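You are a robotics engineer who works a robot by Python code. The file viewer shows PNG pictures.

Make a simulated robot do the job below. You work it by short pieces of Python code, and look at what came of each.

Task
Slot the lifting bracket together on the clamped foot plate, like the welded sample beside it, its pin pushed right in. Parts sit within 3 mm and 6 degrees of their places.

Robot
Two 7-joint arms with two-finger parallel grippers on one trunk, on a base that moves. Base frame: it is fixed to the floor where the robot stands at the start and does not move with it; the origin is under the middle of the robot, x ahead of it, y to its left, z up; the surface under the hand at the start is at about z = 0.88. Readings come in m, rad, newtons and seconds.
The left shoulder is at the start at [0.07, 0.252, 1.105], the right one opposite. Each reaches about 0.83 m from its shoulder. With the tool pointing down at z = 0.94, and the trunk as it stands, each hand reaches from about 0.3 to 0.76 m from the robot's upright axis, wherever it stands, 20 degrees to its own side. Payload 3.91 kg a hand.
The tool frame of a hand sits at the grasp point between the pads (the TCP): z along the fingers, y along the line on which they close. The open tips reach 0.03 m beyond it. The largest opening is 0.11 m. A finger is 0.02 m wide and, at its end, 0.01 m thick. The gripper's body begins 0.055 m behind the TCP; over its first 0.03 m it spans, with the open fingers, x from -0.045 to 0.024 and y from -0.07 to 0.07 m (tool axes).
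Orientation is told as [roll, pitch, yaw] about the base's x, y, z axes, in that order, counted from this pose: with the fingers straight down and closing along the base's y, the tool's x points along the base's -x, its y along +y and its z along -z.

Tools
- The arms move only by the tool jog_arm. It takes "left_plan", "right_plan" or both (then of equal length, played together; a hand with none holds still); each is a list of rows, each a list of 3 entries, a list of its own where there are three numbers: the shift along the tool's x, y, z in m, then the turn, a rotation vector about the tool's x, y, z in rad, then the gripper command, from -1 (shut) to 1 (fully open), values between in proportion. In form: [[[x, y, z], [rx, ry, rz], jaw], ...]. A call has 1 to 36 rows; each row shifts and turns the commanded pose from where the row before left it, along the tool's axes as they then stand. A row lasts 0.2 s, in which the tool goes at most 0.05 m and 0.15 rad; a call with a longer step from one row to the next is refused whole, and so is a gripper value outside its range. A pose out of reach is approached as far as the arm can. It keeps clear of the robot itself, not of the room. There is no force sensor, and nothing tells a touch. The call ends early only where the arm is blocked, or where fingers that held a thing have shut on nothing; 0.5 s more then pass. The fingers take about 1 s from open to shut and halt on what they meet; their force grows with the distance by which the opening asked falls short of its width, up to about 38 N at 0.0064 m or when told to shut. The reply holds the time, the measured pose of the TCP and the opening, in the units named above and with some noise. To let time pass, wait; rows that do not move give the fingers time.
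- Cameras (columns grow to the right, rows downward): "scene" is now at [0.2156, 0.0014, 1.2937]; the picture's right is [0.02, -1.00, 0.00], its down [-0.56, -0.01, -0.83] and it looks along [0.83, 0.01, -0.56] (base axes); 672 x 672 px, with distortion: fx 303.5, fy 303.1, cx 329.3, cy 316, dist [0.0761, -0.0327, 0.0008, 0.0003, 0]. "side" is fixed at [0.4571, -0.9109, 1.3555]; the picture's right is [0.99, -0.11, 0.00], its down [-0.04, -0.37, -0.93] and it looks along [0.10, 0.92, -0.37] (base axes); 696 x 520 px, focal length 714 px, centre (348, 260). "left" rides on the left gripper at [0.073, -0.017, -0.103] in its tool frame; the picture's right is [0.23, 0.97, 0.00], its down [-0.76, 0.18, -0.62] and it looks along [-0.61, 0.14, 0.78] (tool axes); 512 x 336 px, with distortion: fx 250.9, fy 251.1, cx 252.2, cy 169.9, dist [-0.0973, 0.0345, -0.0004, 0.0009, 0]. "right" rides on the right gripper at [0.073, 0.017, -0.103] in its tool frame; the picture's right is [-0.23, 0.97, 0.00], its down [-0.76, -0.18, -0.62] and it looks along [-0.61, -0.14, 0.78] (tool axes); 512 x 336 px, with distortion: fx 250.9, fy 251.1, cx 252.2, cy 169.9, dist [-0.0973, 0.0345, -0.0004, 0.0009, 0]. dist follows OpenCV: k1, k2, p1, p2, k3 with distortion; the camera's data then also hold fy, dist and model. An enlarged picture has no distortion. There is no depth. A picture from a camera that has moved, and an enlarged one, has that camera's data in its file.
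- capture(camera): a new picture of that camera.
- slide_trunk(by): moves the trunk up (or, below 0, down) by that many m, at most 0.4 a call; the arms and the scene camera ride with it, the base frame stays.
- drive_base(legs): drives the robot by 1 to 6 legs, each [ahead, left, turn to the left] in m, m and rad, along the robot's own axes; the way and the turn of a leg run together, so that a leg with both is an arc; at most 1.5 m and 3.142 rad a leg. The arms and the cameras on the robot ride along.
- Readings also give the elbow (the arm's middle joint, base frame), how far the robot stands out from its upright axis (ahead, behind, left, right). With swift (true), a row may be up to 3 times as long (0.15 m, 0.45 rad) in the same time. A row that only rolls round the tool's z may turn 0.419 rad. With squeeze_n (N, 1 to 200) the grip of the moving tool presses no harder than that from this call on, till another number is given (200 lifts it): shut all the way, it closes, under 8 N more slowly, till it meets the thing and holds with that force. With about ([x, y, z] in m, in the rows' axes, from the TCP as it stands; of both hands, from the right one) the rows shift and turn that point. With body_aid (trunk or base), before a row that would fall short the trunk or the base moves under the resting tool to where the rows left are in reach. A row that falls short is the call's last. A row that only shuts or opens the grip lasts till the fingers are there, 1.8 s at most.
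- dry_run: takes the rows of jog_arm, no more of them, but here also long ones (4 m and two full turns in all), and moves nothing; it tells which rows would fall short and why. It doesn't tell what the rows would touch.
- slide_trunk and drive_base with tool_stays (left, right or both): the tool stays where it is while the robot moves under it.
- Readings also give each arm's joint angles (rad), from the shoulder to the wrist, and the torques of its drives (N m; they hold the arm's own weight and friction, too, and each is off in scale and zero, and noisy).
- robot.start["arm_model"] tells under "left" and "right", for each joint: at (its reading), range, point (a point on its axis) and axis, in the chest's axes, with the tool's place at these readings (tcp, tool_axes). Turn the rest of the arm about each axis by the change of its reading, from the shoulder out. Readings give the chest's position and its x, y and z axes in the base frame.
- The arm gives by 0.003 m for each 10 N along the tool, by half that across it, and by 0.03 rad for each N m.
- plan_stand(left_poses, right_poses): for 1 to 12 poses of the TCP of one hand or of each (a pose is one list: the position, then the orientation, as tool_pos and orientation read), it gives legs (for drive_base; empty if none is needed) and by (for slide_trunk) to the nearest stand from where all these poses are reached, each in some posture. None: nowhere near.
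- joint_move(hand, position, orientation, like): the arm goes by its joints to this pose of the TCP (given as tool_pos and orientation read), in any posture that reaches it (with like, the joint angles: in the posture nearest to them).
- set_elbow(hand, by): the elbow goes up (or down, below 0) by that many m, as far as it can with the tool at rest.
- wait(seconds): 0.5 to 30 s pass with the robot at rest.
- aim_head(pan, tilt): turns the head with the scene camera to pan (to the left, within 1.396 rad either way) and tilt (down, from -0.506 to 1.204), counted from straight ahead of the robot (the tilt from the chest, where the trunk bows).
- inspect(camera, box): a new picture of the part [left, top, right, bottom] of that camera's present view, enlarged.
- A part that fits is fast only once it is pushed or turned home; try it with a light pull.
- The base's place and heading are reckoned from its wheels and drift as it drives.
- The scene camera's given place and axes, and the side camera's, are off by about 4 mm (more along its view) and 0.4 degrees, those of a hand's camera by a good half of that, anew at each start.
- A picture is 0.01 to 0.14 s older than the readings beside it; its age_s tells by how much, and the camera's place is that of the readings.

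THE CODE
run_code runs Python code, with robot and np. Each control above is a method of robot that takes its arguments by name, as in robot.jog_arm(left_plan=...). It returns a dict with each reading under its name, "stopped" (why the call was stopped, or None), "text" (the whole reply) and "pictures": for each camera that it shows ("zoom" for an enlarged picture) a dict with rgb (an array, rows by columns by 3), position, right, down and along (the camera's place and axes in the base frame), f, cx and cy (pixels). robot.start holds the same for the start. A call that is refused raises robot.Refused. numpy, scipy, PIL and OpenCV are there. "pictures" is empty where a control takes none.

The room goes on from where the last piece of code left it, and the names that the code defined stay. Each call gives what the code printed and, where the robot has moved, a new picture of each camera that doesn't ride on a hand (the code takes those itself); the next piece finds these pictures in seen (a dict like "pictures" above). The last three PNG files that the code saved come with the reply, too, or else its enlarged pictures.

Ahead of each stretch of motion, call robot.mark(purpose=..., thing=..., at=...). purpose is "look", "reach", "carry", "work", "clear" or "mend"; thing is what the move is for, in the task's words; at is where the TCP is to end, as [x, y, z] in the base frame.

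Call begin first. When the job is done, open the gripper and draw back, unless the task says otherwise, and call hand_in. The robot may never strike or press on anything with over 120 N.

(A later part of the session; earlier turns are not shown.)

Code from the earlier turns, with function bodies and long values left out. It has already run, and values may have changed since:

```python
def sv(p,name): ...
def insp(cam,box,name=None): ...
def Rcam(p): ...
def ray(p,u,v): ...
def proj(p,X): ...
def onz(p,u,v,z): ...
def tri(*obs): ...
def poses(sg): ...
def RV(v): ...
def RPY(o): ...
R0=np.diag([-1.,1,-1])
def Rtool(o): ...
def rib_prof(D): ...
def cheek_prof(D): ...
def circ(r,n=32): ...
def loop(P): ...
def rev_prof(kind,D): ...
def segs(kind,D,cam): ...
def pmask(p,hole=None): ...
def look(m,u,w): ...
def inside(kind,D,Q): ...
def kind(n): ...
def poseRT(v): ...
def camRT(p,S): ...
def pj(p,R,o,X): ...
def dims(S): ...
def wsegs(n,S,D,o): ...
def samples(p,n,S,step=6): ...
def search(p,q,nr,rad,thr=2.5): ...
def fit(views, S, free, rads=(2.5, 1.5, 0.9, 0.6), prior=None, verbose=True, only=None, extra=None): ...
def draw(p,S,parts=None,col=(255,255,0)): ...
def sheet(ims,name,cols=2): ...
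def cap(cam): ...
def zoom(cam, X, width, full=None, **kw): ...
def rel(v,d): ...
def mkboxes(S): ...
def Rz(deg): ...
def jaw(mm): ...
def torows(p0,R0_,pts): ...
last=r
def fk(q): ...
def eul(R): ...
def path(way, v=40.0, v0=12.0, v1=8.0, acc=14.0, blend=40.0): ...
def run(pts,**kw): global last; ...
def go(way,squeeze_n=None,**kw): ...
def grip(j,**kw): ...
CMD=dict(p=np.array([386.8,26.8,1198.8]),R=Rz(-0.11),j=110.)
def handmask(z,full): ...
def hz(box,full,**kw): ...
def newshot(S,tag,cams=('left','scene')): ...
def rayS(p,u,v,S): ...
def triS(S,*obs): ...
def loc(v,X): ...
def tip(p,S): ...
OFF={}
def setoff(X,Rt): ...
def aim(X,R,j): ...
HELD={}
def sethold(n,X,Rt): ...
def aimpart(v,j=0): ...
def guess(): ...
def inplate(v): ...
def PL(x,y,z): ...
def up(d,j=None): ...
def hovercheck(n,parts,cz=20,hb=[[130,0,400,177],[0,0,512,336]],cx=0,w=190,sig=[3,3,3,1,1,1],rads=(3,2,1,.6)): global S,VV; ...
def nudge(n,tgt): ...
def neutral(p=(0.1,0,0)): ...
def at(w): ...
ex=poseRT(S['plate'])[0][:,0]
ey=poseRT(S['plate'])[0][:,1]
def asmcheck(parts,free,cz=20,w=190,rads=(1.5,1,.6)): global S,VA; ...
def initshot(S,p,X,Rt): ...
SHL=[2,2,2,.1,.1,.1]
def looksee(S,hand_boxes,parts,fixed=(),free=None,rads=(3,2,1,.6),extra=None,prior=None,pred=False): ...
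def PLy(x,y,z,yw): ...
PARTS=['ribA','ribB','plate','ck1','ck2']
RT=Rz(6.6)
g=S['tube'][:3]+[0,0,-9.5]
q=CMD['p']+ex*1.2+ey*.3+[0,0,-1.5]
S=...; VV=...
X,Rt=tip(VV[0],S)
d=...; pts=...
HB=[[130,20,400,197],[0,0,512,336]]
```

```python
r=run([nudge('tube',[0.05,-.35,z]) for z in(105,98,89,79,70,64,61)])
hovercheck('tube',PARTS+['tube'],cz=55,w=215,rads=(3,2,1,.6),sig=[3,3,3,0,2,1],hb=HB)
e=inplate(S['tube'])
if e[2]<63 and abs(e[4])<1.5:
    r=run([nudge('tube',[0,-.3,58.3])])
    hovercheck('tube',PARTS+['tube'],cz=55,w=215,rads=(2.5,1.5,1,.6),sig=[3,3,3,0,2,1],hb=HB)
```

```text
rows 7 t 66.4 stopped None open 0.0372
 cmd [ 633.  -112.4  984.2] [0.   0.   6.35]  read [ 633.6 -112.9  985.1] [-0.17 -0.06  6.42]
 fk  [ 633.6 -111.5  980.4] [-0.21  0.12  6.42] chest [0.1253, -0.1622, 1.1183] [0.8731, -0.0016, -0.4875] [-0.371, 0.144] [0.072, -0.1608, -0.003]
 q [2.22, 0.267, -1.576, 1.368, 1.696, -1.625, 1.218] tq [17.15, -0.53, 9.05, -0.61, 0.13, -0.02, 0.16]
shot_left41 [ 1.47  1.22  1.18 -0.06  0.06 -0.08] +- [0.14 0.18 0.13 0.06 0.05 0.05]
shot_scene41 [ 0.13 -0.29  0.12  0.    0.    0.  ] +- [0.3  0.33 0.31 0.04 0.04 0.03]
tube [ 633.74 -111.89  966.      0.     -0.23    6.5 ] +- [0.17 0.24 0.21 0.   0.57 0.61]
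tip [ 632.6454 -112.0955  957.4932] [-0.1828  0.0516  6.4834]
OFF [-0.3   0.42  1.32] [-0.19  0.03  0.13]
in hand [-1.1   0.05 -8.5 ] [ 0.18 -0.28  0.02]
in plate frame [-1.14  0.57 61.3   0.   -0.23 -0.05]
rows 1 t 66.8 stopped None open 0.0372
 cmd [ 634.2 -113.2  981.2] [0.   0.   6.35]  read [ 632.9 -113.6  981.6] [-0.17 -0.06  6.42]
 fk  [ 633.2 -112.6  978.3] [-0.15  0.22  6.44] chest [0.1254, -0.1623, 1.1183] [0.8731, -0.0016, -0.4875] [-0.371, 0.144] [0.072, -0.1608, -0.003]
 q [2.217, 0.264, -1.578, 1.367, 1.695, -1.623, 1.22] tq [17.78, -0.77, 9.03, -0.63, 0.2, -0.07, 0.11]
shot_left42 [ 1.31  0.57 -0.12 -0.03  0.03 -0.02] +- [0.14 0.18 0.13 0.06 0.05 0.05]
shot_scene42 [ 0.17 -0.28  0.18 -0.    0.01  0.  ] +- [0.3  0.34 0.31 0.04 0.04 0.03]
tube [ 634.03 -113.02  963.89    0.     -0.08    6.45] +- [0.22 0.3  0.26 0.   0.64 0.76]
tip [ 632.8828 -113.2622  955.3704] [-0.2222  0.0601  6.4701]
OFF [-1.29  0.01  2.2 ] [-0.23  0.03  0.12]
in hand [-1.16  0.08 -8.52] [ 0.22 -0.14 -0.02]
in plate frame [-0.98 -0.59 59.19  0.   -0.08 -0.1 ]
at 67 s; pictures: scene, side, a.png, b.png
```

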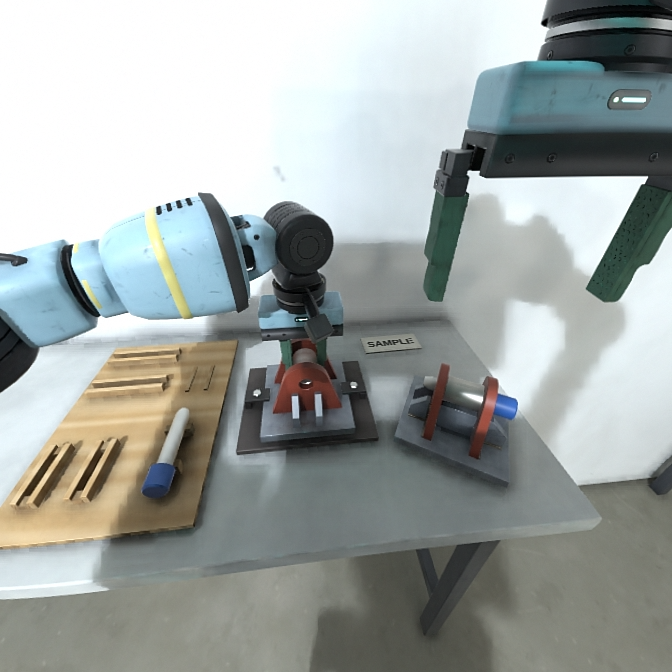

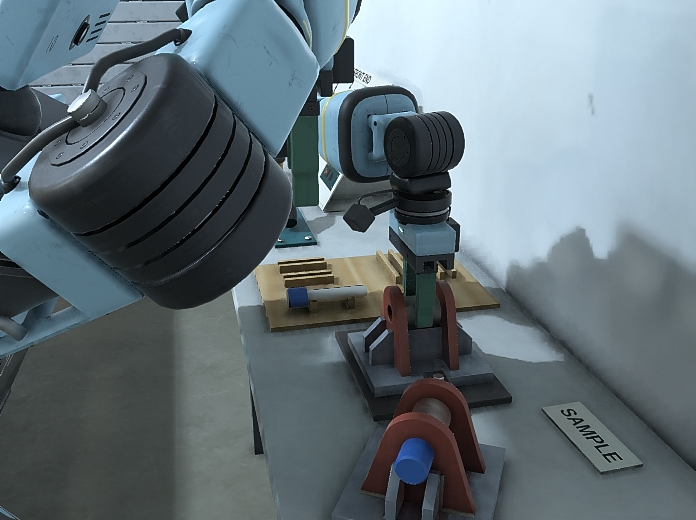

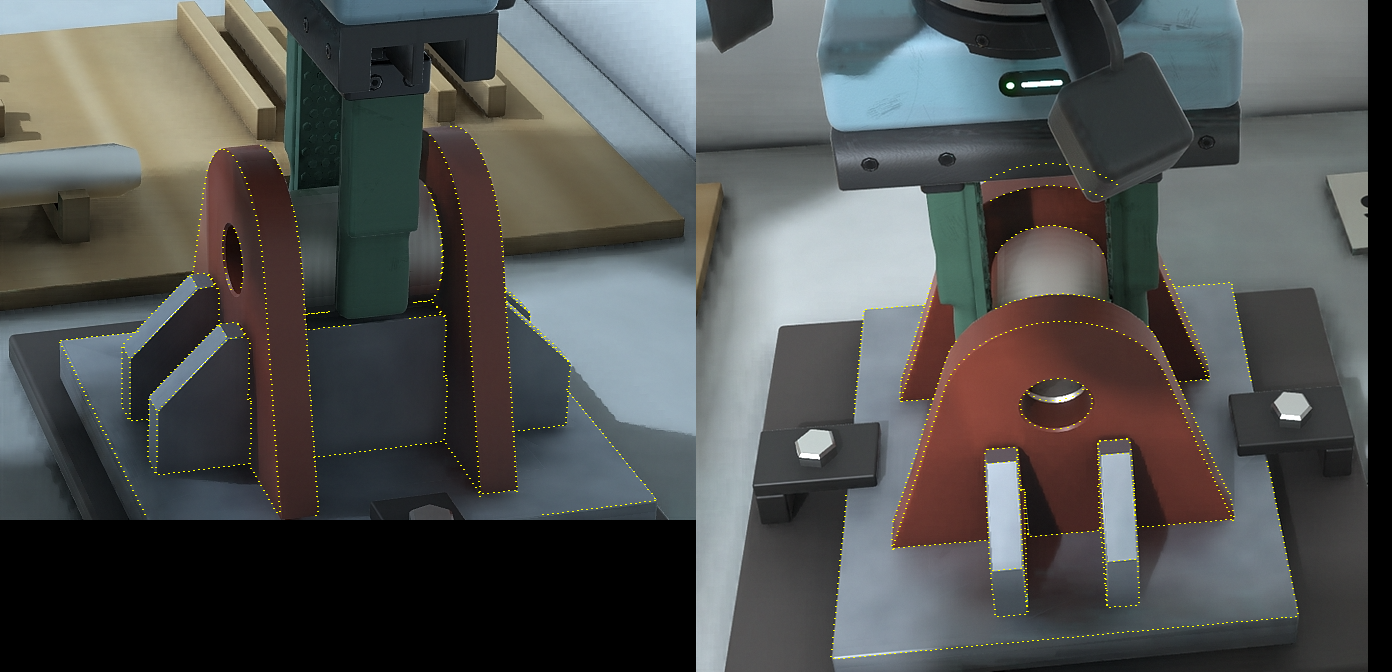

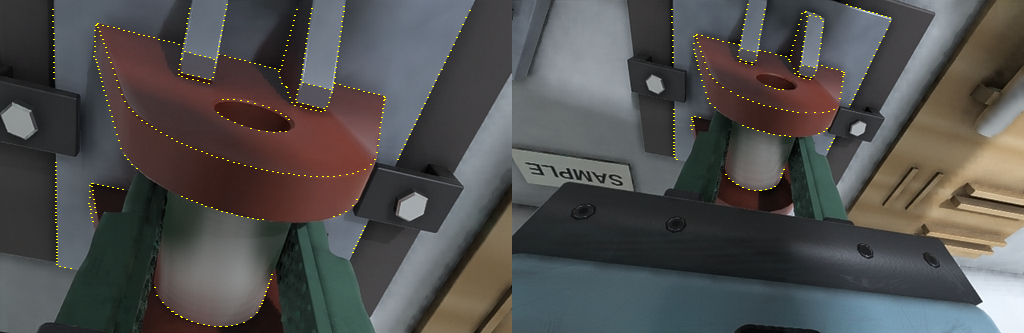

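```python
robot.mark(purpose='clear',thing='spacer tube',at=at(up(60)))
grip(50)
OFF['p']=np.array([0,-.5,0.8]);OFF['R']=RV(np.radians([-.15,0,0]))
g=rel(S['pin'],[-15,0,-9.5])[:3]
robot.mark(purpose='reach',thing='pin',at=at(aim(g,RT,0)))
pts=path([up(66),aim(g+[0,0,85],RT,52),aim(g,RT,46)],blend=22)
d=robot.dry_run(left_plan=torows(CMD['p'],CMD['R'],pts));print(d['text'])
PARTS=PARTS+['tube']
if 'every row is in reach' in d['text']:
    r=run(pts)
    S,VV=looksee(S,[[130,40,370,198],[0,0,512,336]],['pin']+PARTS,fixed=[('scene',rel(S['pin'],[30,0,0])[:3],170,['pin']),('side',rel(S['pin'],[30,0,0])[:3],150,None)])
    X,Rt=tip(VV[0],S);print('tip',X,eul(Rt),loc(S['pin'],X));setoff(X,Rt)
    sheet([draw(p,S) for p in VV],'a.png')
    asmcheck(PARTS,['ribA','ribB','ck1','ck2','tube'],cz=45,w=215);sheet([draw(p,S) for p in VA],'b.png')
```

```text
rows 1 t 67.6 stopped None open 0.0501
 cmd [ 634.2 -113.2  981.2] [0.   0.   6.35]  read [ 633.  -113.6  981.8] [-0.17 -0.06  6.42]
 fk  [ 633.7 -112.3  978.3] [-0.16  0.22  6.44] chest [0.1252, -0.1623, 1.1183] [0.8732, -0.0016, -0.4874] [-0.371, 0.144] [0.072, -0.1608, -0.003]
 q [2.217, 0.264, -1.578, 1.365, 1.695, -1.623, 1.218] tq [15.89, -0.7, 8.0, -0.04, 0.18, -0.06, 0.16]
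every row is in reach
rows 13 t 71.0 stopped None open 0.0472
 cmd [489.1  61.3 926.6] [ 0.15 -0.02  6.6 ]  read [492.   60.1 925.9] [ 0.17 -0.34  6.42]
 fk  [491.   61.5 926.3] [ 0.15 -0.2   6.4 ] chest [0.1255, -0.1609, 1.1146] [0.8711, -0.0016, -0.4911] [-0.371, 0.144] [0.072, -0.1608, -0.003]
 q [2.159, 0.941, -1.62, 2.187, 1.609, -1.557, 1.358] tq [10.21, -2.04, 7.72, 0.04, 0.17, -0.04, 0.05]
shot_left43 [ 0.4  -0.51  0.63 -0.04 -0.02  0.04] +- [0.26 0.25 0.35 0.09 0.09 0.08]
shot_scene43 [ 0.33 -0.2  -0.28 -0.01 -0.03  0.04] +- [0.55 0.56 0.67 0.06 0.06 0.06]
tip [490.849   60.6904 898.8822] [ 0.1608 -0.295   6.5283] [-13.2456  -0.2843  -9.982 ]
OFF [ 1.64 -0.67  0.32] [ 0.04 -0.27 -0.07]
ribA [ 0.05 16.77  0.27 -0.18  0.06  0.09]
ribB [ -0.27 -17.21   0.42   0.07  -0.     0.05]
ck1 [31.2  -0.46  0.43 -0.   -0.06 -0.5 ]
ck2 [-31.29  -0.62   0.39   0.06  -0.09   0.  ]
tube [-1.07 -0.28 58.85  0.    0.04  0.13]
at 71 s; pictures: scene, side, a.png, b.png
```

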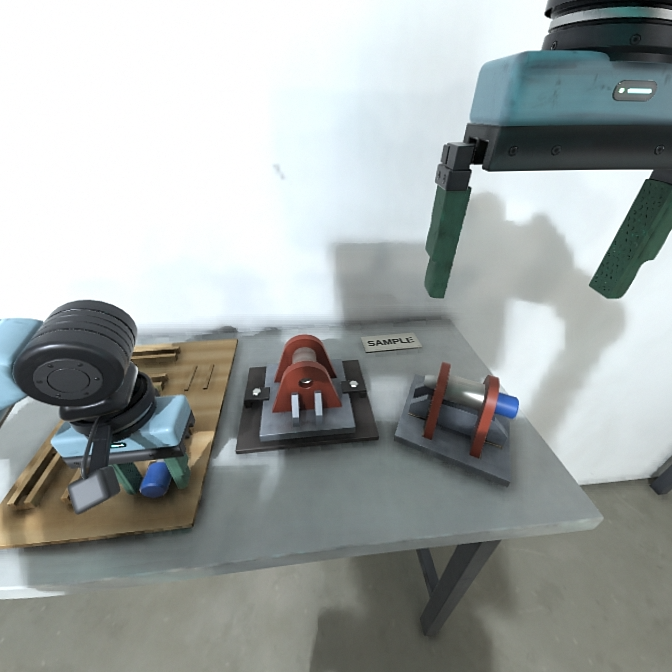

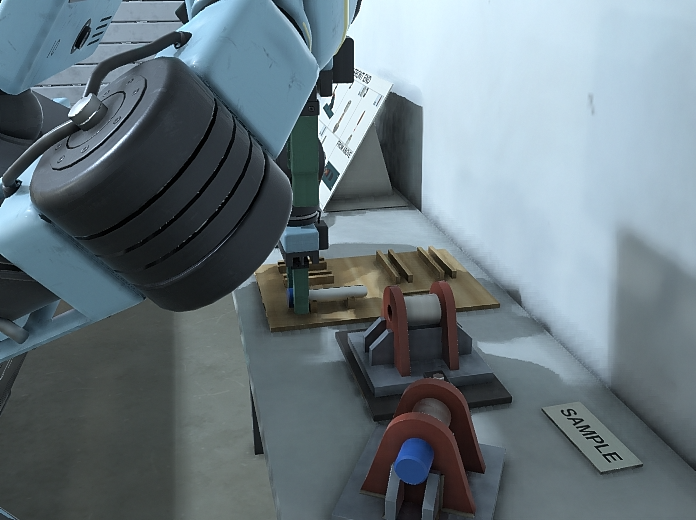

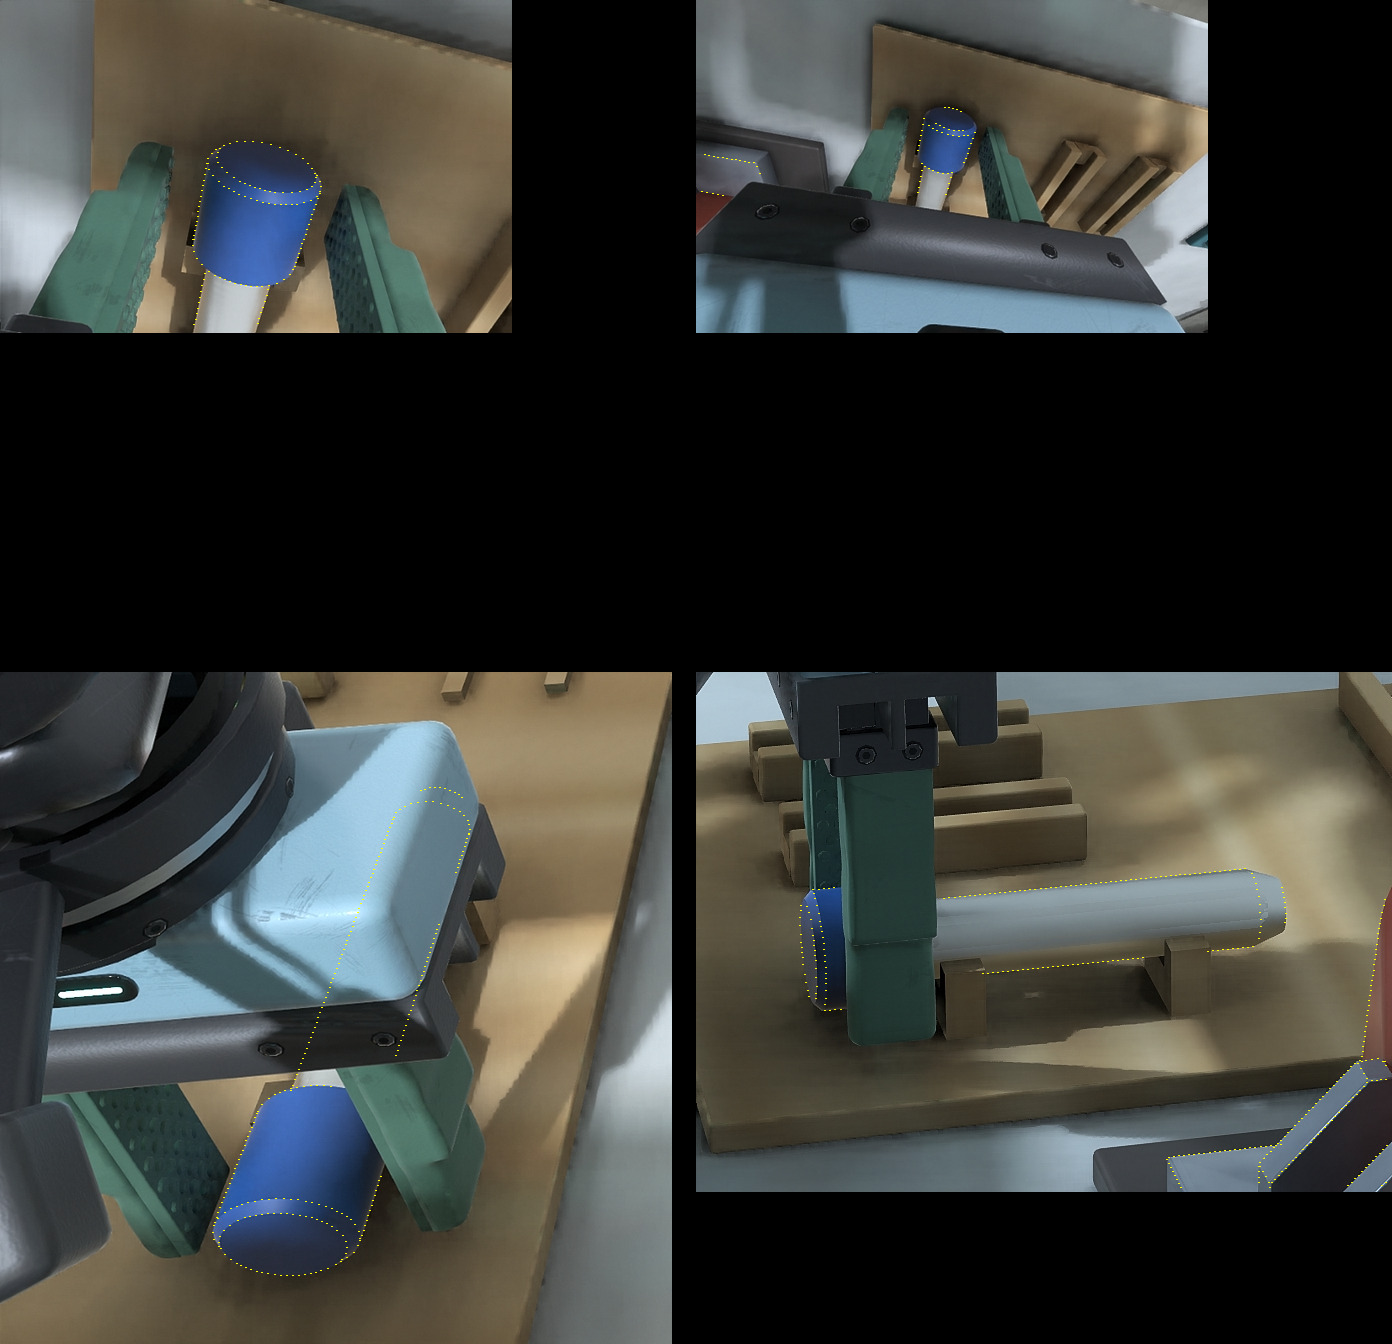

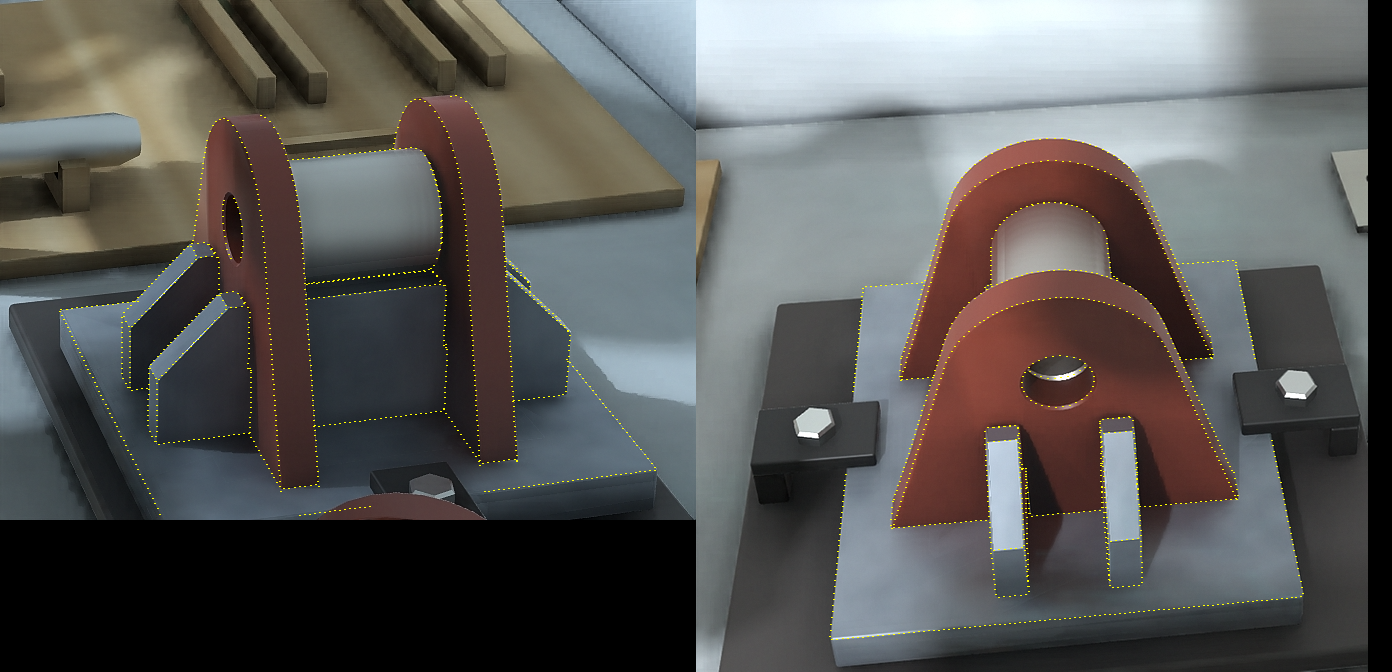

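```python
q=CMD['p']-ex*1.5+ey*.25+[0,0,.5]
run([(q,CMD['R'],36),(q,CMD['R'],0),(q,CMD['R'],0)])
S,VV=looksee(S,[[130,40,370,198],[0,0,512,336]],['pin']+PARTS,fixed=[('side',rel(S['pin'],[30,0,0])[:3],150,None)])
X,Rt=tip(VV[0],S);print('tip',X,eul(Rt),loc(S['pin'],X));setoff(X,Rt);sethold('pin',X,Rt)
hz0=S['chh'][0]+.41;hy=-.55
if 0.027<last['left_gripper_width']<0.031:
    robot.mark(purpose='carry',thing='pin',at=at(aimpart(PL(-134,hy,hz0))))
    r=go([up(24)],v=16)
    S['pin']=guess()
    S,VV=looksee(S,[[130,40,370,198],[0,0,512,336]],['pin']+PARTS,fixed=[('side',rel(S['pin'],[30,0,0])[:3],150,None)],free={'pin':[2,2,2,0,3,.5]},rads=(4,3,2,1,.6))
    X,Rt=tip(VV[0],S);setoff(X,Rt);sethold('pin',X,Rt)
    sheet([draw(p,S) for p in (VV[0],VV[2])],'a.png')
```

```text
rows 3 t 71.9 stopped None open 0.029
 cmd [487.6  61.3 927.1] [ 0.15 -0.02  6.6 ]  read [489.4  60.6 926.7] [ 0.29 -0.23  6.42]
 fk  [489.6  62.6 926.8] [ 0.15 -0.14  6.51] chest [0.1256, -0.1609, 1.1146] [0.8711, -0.0016, -0.4911] [-0.371, 0.144] [0.072, -0.1608, -0.003]
 q [2.159, 0.946, -1.618, 2.192, 1.611, -1.559, 1.36] tq [11.43, -1.9, 8.46, -0.01, 0.09, 0.0, 0.1]
shot_left45 [ 1.4  -2.    0.1  -0.01 -0.01 -0.02] +- [0.3  0.27 0.43 0.09 0.09 0.08]
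tip [489.5229  60.9289 898.8812] [ 0.1662 -0.245   6.5573] [-14.5351   0.1061  -9.9824]
OFF [ 1.86 -0.51 -0.18] [ 0.04 -0.22 -0.04]
in hand [-14.57  -0.05  -9.93] [-0.17  0.22  0.09]
rows 3 t 73.0 stopped None open 0.029
 cmd [487.6  61.3 951.1] [ 0.15 -0.02  6.6 ]  read [487.   60.  951.2] [0.23 0.17 6.36]
 fk  [487.2  61.7 951.9] [0.28 0.23 6.36] chest [0.1258, -0.1609, 1.1146] [0.871, -0.0016, -0.4913] [-0.371, 0.144] [0.072, -0.1609, -0.003]
 q [2.199, 0.942, -1.58, 2.189, 1.677, -1.606, 1.361] tq [11.27, -1.91, 8.81, -0.44, -0.02, 0.05, 0.12]
shot_left46 [ 0.48  1.11  1.09 -0.   -0.02  0.02] +- [0.31 0.53 0.37 0.09 0.09 0.08]
pin [501.38  62.21 934.14  -0.     0.54   6.72] +- [0.07 0.43 0.2  0.   0.11 0.16]
OFF [-0.61 -0.83  1.32] [ 0.06  0.27 -0.09]
in hand [-14.61  -0.03  -9.82] [-0.24  0.3   0.21]
at 73 s; pictures: scene, side, a.png
```

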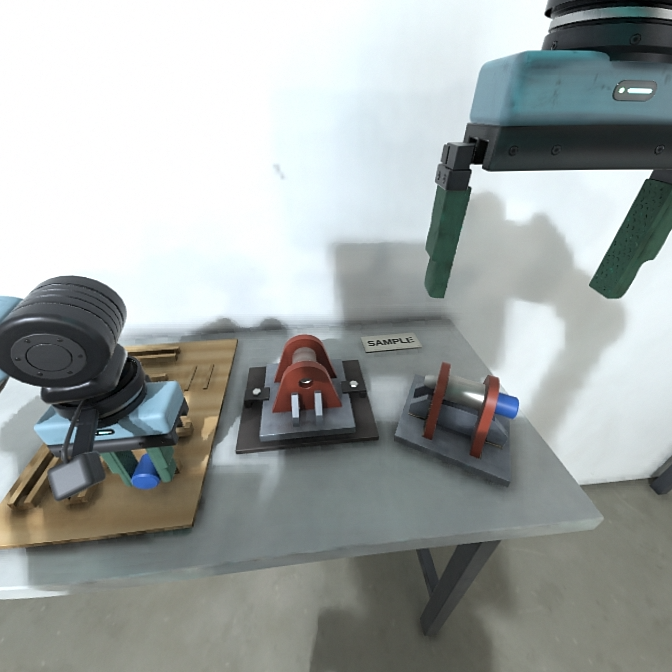

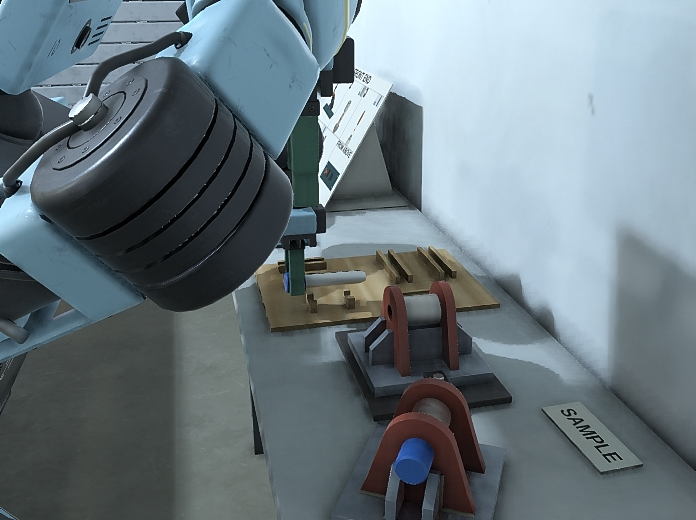

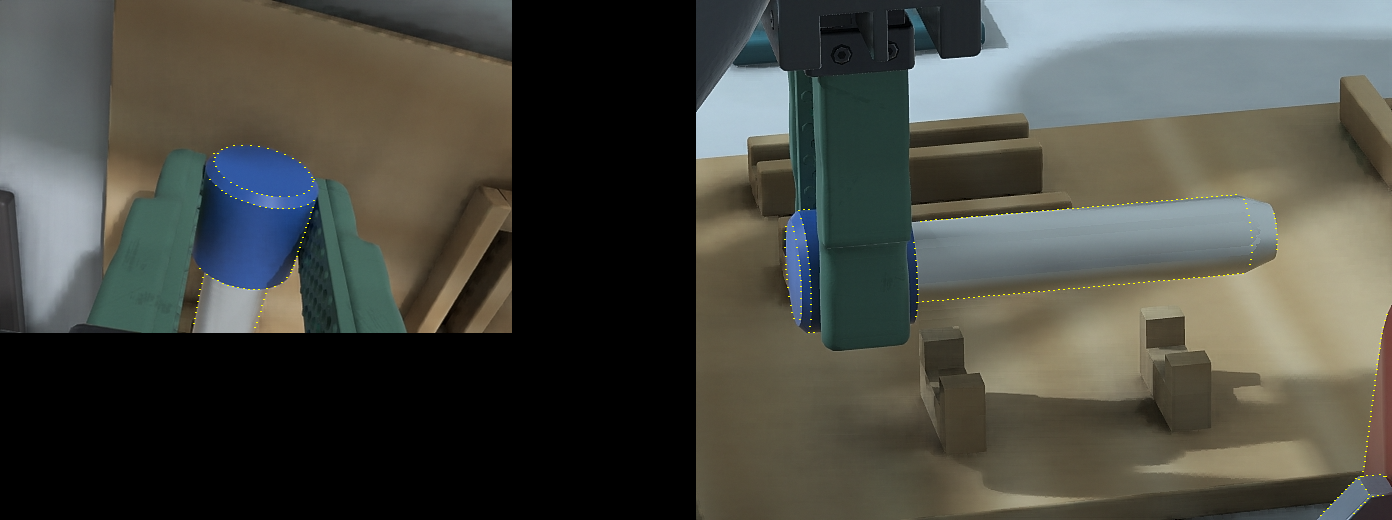

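```python
OFF['p']=np.array([0.3,-.3,0.8]);OFF['R']=RV(np.radians([0,.1,0]));HELD['R']=R0@RPY(np.radians([0,.3,.12]))
pts=path([aimpart(PL(-128,150,54)),aimpart(PL(-150,55,62)),aimpart(PL(-152,hy,hz0+1)),aimpart(PL(-134.5,hy,hz0))],blend=25,v=30)
d=robot.dry_run(left_plan=torows(CMD['p'],CMD['R'],pts));print(d['text'])
def pincheck(rads=(3,2,1,.6)):
    global S,VV
    S['pin']=guess()
    S,VV=looksee(S,[[130,40,370,198],[0,0,512,336]],PARTS+['pin'],fixed=[('side',rel(S['pin'],[40,0,-10])[:3],190,None),('side',PL(0,0,45)[:3],190,None)],free={'pin':[3,3,3,0,2,1]},rads=rads)
    X,Rt=tip(VV[0],S);setoff(X,Rt);sethold('pin',X,Rt);print('shoulder',inplate(S['pin']),'nose',inplate(rel(S['pin'],[92,0,0]))[:3],'hole y,z',hy,round(hz0,2))
    sheet([draw(p,S) for p in VV[-2:]],'a.png');sheet([draw(p,S) for p in VV[:-2]],'b.png')
if 'every row is in reach' in d['text']:
    r=run(pts)
    if not r['stopped']: pincheck((4,3,2,1,.6))
```

```text
every row is in reach
rows 10 t 75.4 stopped None open 0.029
 cmd [ 486.5 -129.6  981.2] [-0.01 -0.4   6.43]  read [ 487.9 -130.3  980.3] [ 0.11 -0.29  6.36]
 fk  [ 487.3 -129.   980.2] [ 0.04 -0.23  6.4 ] chest [0.126, -0.1616, 1.1152] [0.8717, -0.0016, -0.49] [-0.371, 0.144] [0.072, -0.1608, -0.003]
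 q [2.255, 0.354, -1.553, 1.936, 1.744, -1.587, 1.698] tq [13.91, -0.09, 9.54, -1.15, -0.04, 0.0, 0.13]
shot_left47 [ 0.54  0.53  1.15  0.01  0.04 -0.01] +- [0.32 0.45 0.43 0.1  0.08 0.09]
pin [ 501.66 -127.97  963.13    0.     -0.19    6.44] +- [0.07 0.32 0.18 0.   0.12 0.18]
OFF [ 0.56 -0.03 -0.19] [0.04 0.11 0.01]
in hand [-14.64  -0.05  -9.99] [-0.04  0.11 -0.  ]
shoulder [-134.19   -0.32   58.43   -0.     -0.19   -0.11] nose [-42.19  -0.5   58.73] hole y,z -0.55 59.24
at 75 s; pictures: scene, side, a.png, b.png
```

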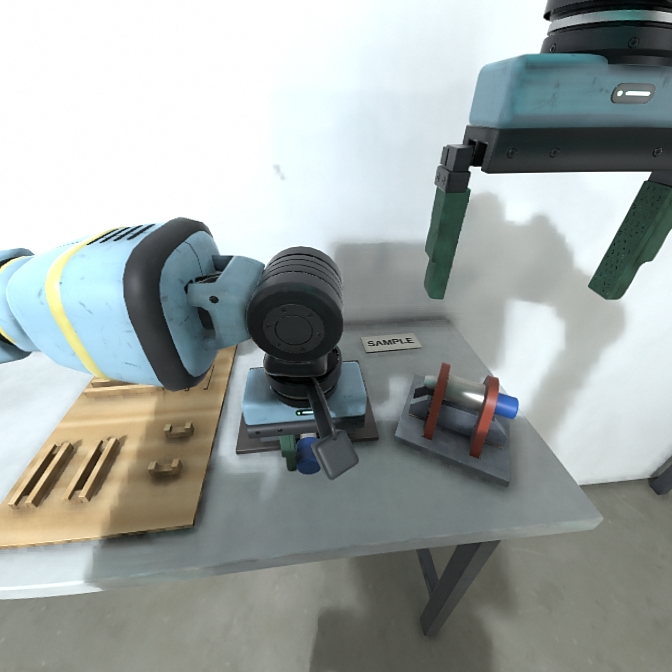

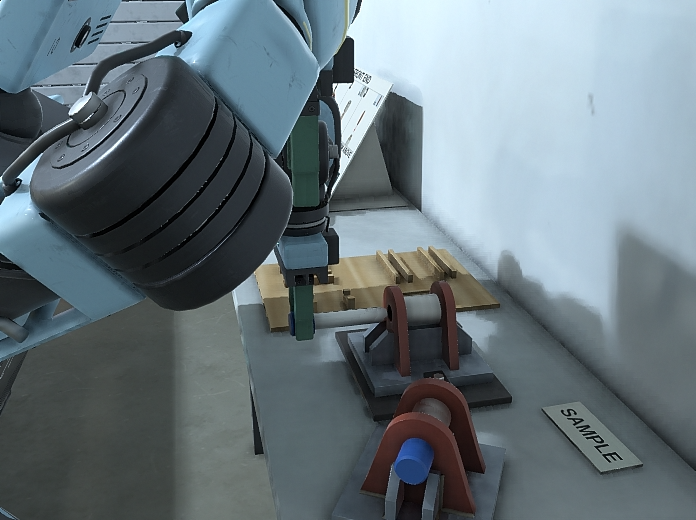

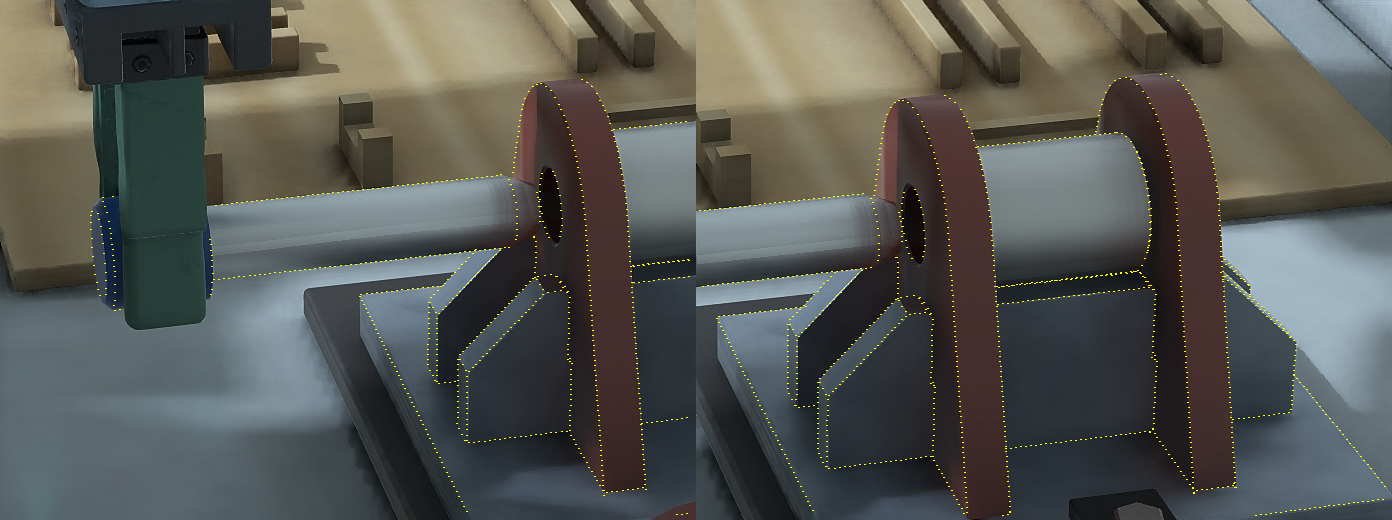

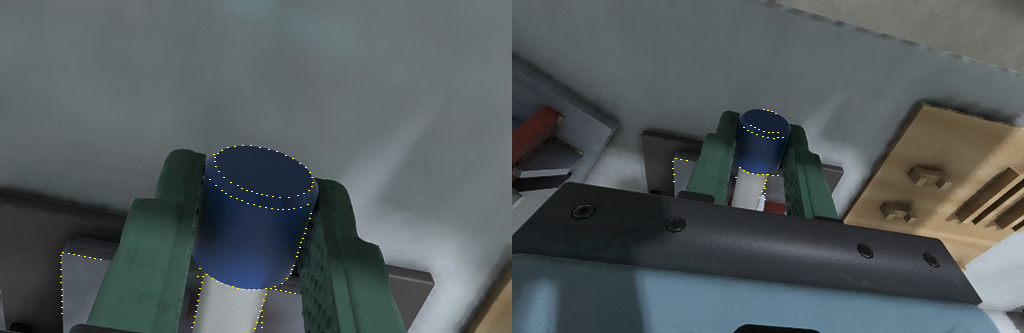

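```python
robot.mark(purpose='work',thing='pin',at=at(aimpart(PL(-37.3,hy,hz0))))
r=run([nudge('pin',[x,-.45,59.05]) for x in(-130,-125,-120,-114,-108)])
pincheck()
```

```text
rows 5 t 76.8 stopped None open 0.029
 cmd [ 512.5 -126.7  981.9] [-0.01 -0.4   6.43]  read [ 513.7 -128.5  982.6] [ 0.11 -0.17  6.36]
 fk  [ 513.7 -126.2  981.4] [-0.02 -0.23  6.4 ] chest [0.1261, -0.1617, 1.1152] [0.8717, -0.0016, -0.4901] [-0.371, 0.144] [0.072, -0.1608, -0.003]
 q [2.246, 0.353, -1.553, 1.85, 1.733, -1.6, 1.614] tq [14.53, -0.63, 9.4, -0.9, -0.03, -0.02, 0.16]
shot_left48 [-0.18  0.57  0.6   0.    0.03  0.01] +- [0.28 0.38 0.39 0.09 0.08 0.09]
pin [ 527.61 -125.19  964.55   -0.      0.03    6.57] +- [0.08 0.22 0.13 0.   0.14 0.2 ]
OFF [ 0.44 -0.14  0.84] [ 0.07  0.2  -0.02]
in hand [-14.7   -0.04  -9.8 ] [-0.08  0.24  0.15]
shoulder [-108.09   -0.53   59.86   -0.      0.03    0.02] nose [-16.09  -0.5   59.81] hole y,z -0.55 59.24
at 77 s; pictures: scene, side, a.png, b.png
```

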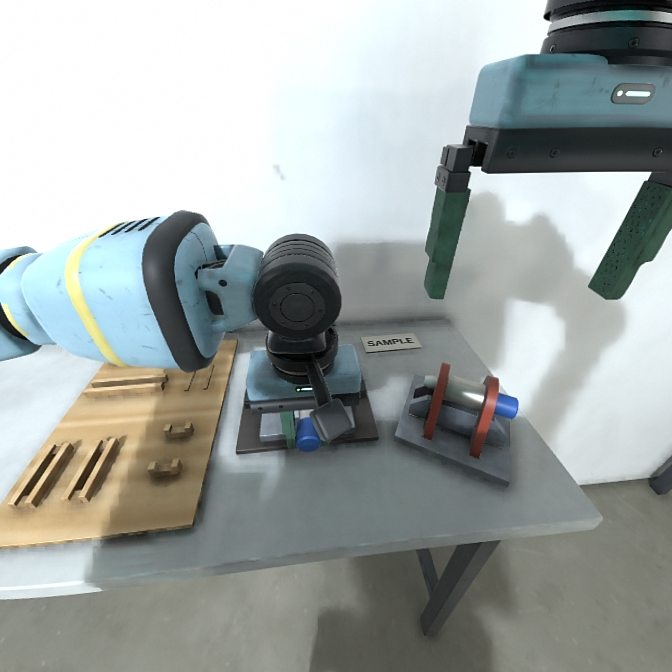

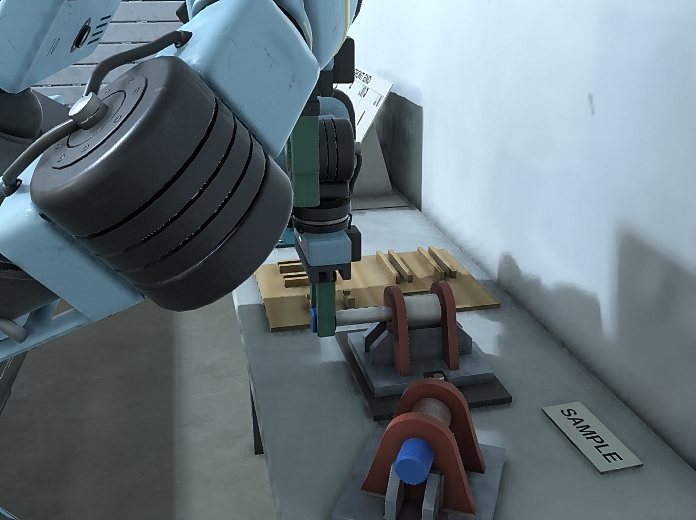

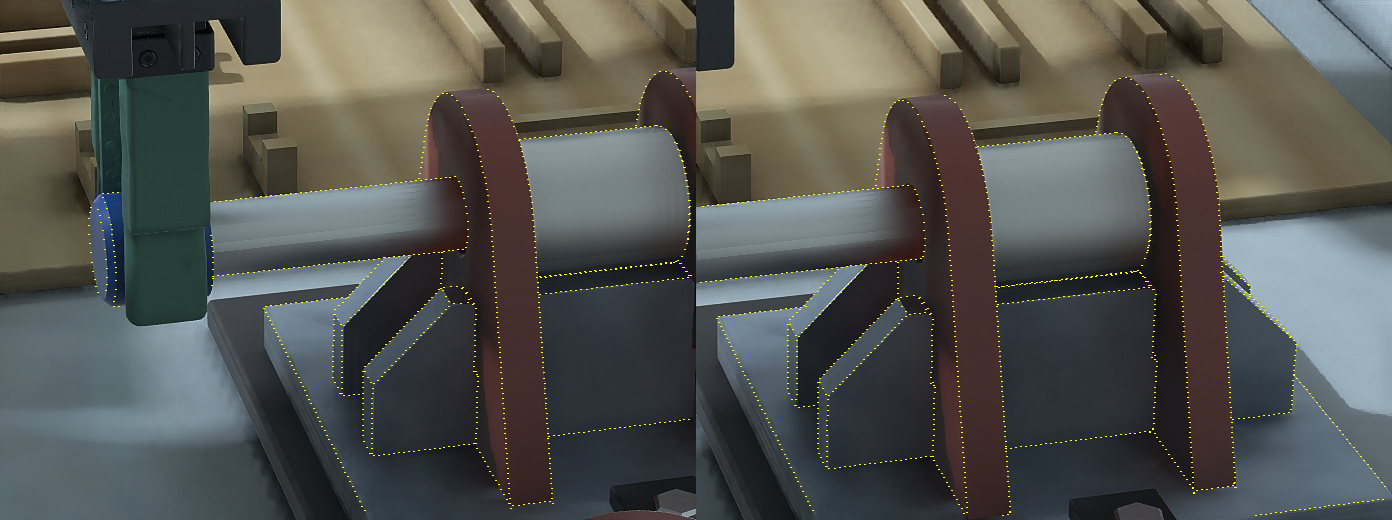

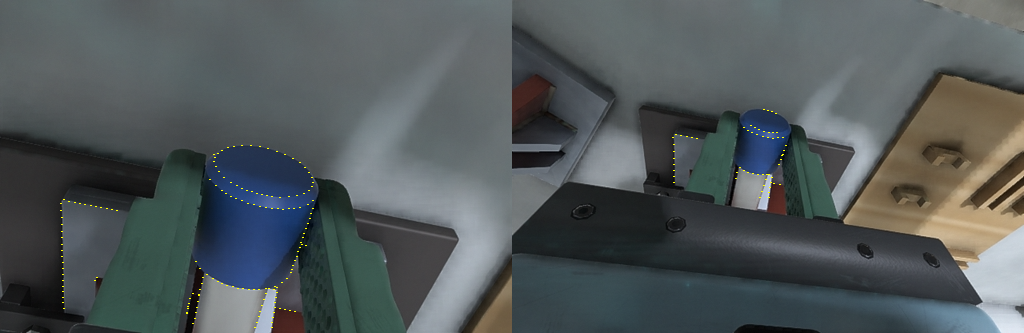

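```python
r=run([nudge('pin',[x,-.5,59.3]) for x in(-102,-92,-82,-73,-67,-62,-57)])
pincheck()
S=fit(VV,S,{'ck1':[1,0,1,0,1,1],'ck2':[1,0,1,0,1,1],'tube':[1,0,1,0,0,0]},rads=(1.5,1,.6),verbose=False);print([inplate(S[n]) for n in('ck1','ck2','tube')])
```

```text
rows 7 t 78.5 stopped None open 0.029
 cmd [ 563.2 -120.8  981.3] [-0.01 -0.4   6.43]  read [ 564.  -123.   980.9] [ 0.11 -0.29  6.36]
 fk  [ 564.4 -120.4  980.6] [ 0.07 -0.2   6.5 ] chest [0.1261, -0.1617, 1.115] [0.8715, -0.0017, -0.4904] [-0.371, 0.144] [0.072, -0.1609, -0.003]
 q [2.243, 0.332, -1.576, 1.667, 1.721, -1.604, 1.452] tq [15.91, -0.47, 9.62, -0.12, -0.04, -0.02, 0.2]
shot_left49 [ 0.86  0.41  0.15 -0.03  0.07  0.05] +- [0.23 0.29 0.21 0.08 0.07 0.07]
pin [ 578.57 -119.88  963.36   -0.     -0.01    6.7 ] +- [0.07 0.16 0.11 0.   0.19 0.19]
OFF [ 0.51 -0.76  0.35] [ 0.    0.11 -0.  ]
in hand [-14.82   0.03  -9.63] [-0.    0.28  0.27]
shoulder [-56.86  -1.07  58.66  -0.    -0.01   0.15] nose [35.14 -0.83 58.68] hole y,z -0.55 59.24
[array([31.17, -0.46,  0.46, -0.  , -0.02, -0.52]), array([-31.38,  -0.61,   0.55,   0.06,  -0.04,  -0.12]), array([-1.07, -0.28, 58.86,  0.  ,  0.04,  0.13])]
at 79 s; pictures: scene, side, a.png, b.png
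```

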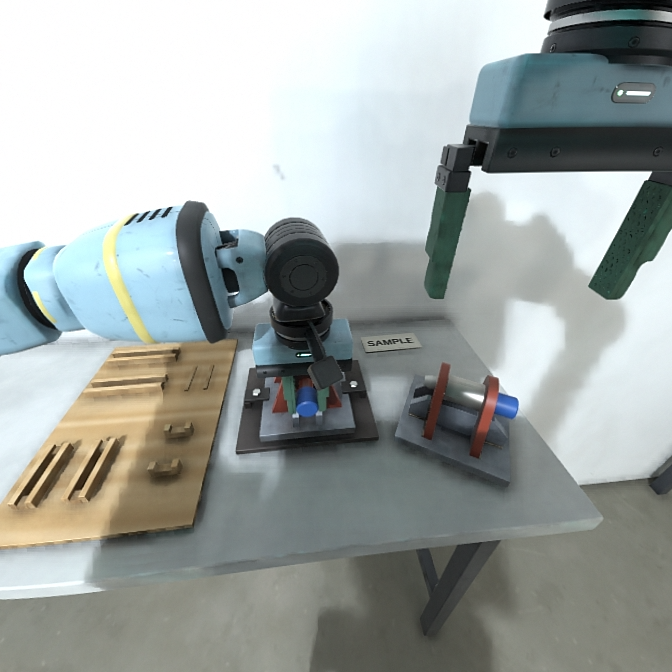

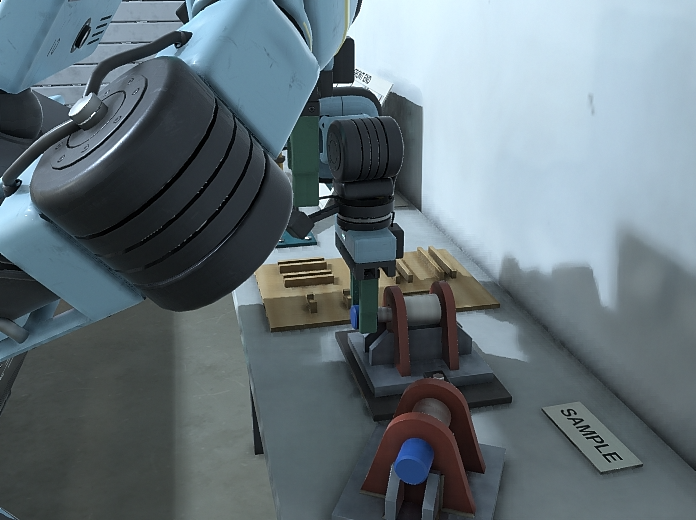

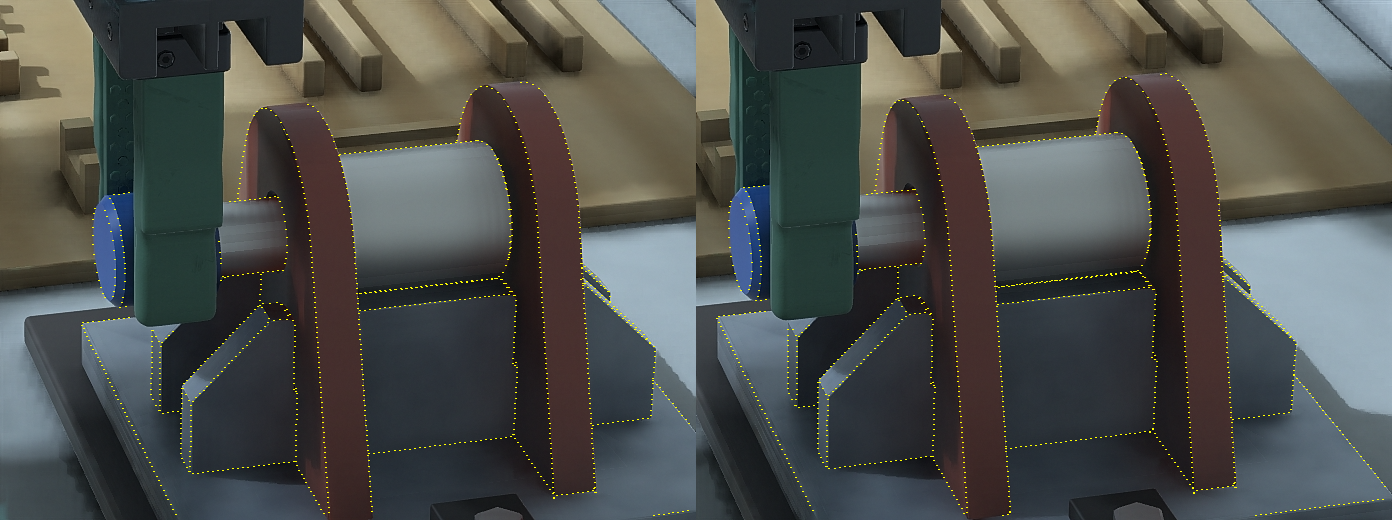

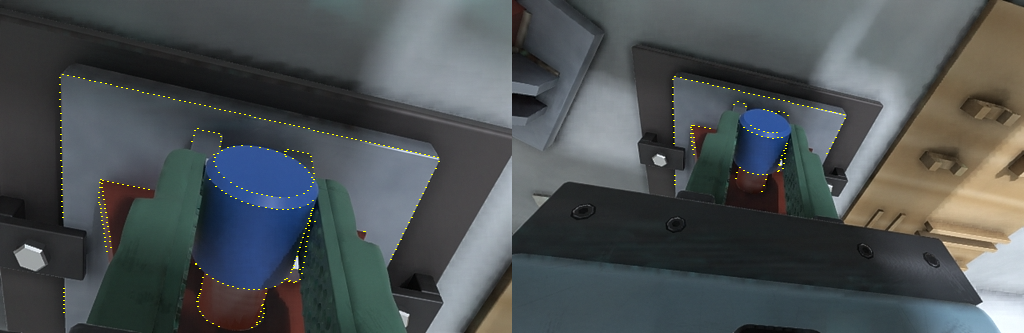

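```python
r=run([nudge('pin',[x,-.7,59.0]) for x in(-52,-45,-40,-37.5,-36.0)])
pincheck()
S=fit(VV,S,{'ck1':[1,.3,1,0,1,1],'ck2':[1,.3,1,0,1,1],'tube':[1,0,1,0,0,0],'pin':[1,1,1,0,1,1],'shot_'+VV[0]['shot']:SHL},rads=(1.5,1,.6),verbose=False)
for n in('ck1','ck2','tube','pin'): print(n,inplate(S[n]))
print('shoulder in near cheek frame',loc(S['ck2'],S['pin'][:3]))
```

```text
rows 5 t 79.7 stopped None open 0.029
 cmd [ 583.9 -118.1  981.6] [-0.01 -0.4   6.43]  read [ 583.4 -119.3  983.8] [ 0.06 -0.11  6.3 ]
 fk  [ 584.2 -117.6  981.7] [ 0.01 -0.09  6.44] chest [0.1261, -0.1617, 1.115] [0.8715, -0.0016, -0.4904] [-0.371, 0.144] [0.072, -0.1609, -0.003]
 q [2.236, 0.319, -1.573, 1.588, 1.714, -1.614, 1.386] tq [17.22, -0.29, 10.47, -0.95, -0.24, -0.14, 0.17]
shot_left50 [ 1.17  1.28  1.53 -0.06  0.02 -0.07] +- [0.22 0.25 0.17 0.07 0.07 0.05]
pin [ 598.08 -116.8   964.49   -0.      0.12    6.65] +- [0.06 0.16 0.18 0.   0.23 0.18]
OFF [-0.64 -0.45  1.23] [ 0.01  0.31 -0.03]
in hand [-14.86   0.06  -9.59] [-0.03  0.21  0.24]
shoulder [-37.13  -0.23  59.8   -0.     0.12   0.09] nose [54.87 -0.08 59.6 ] hole y,z -0.55 59.24
ck1 [31.14 -0.51  0.5  -0.   -0.01 -0.52]
ck2 [-31.35  -0.57   0.52   0.06   0.14   0.16]
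tube [-0.98 -0.29 58.83  0.    0.04  0.13]
pin [-37.1   -0.18  59.81  -0.     0.13   0.06]
shoulder in near cheek frame [-5.8982  0.459  59.2767]
at 80 s; pictures: scene, side, a.png, b.png
```

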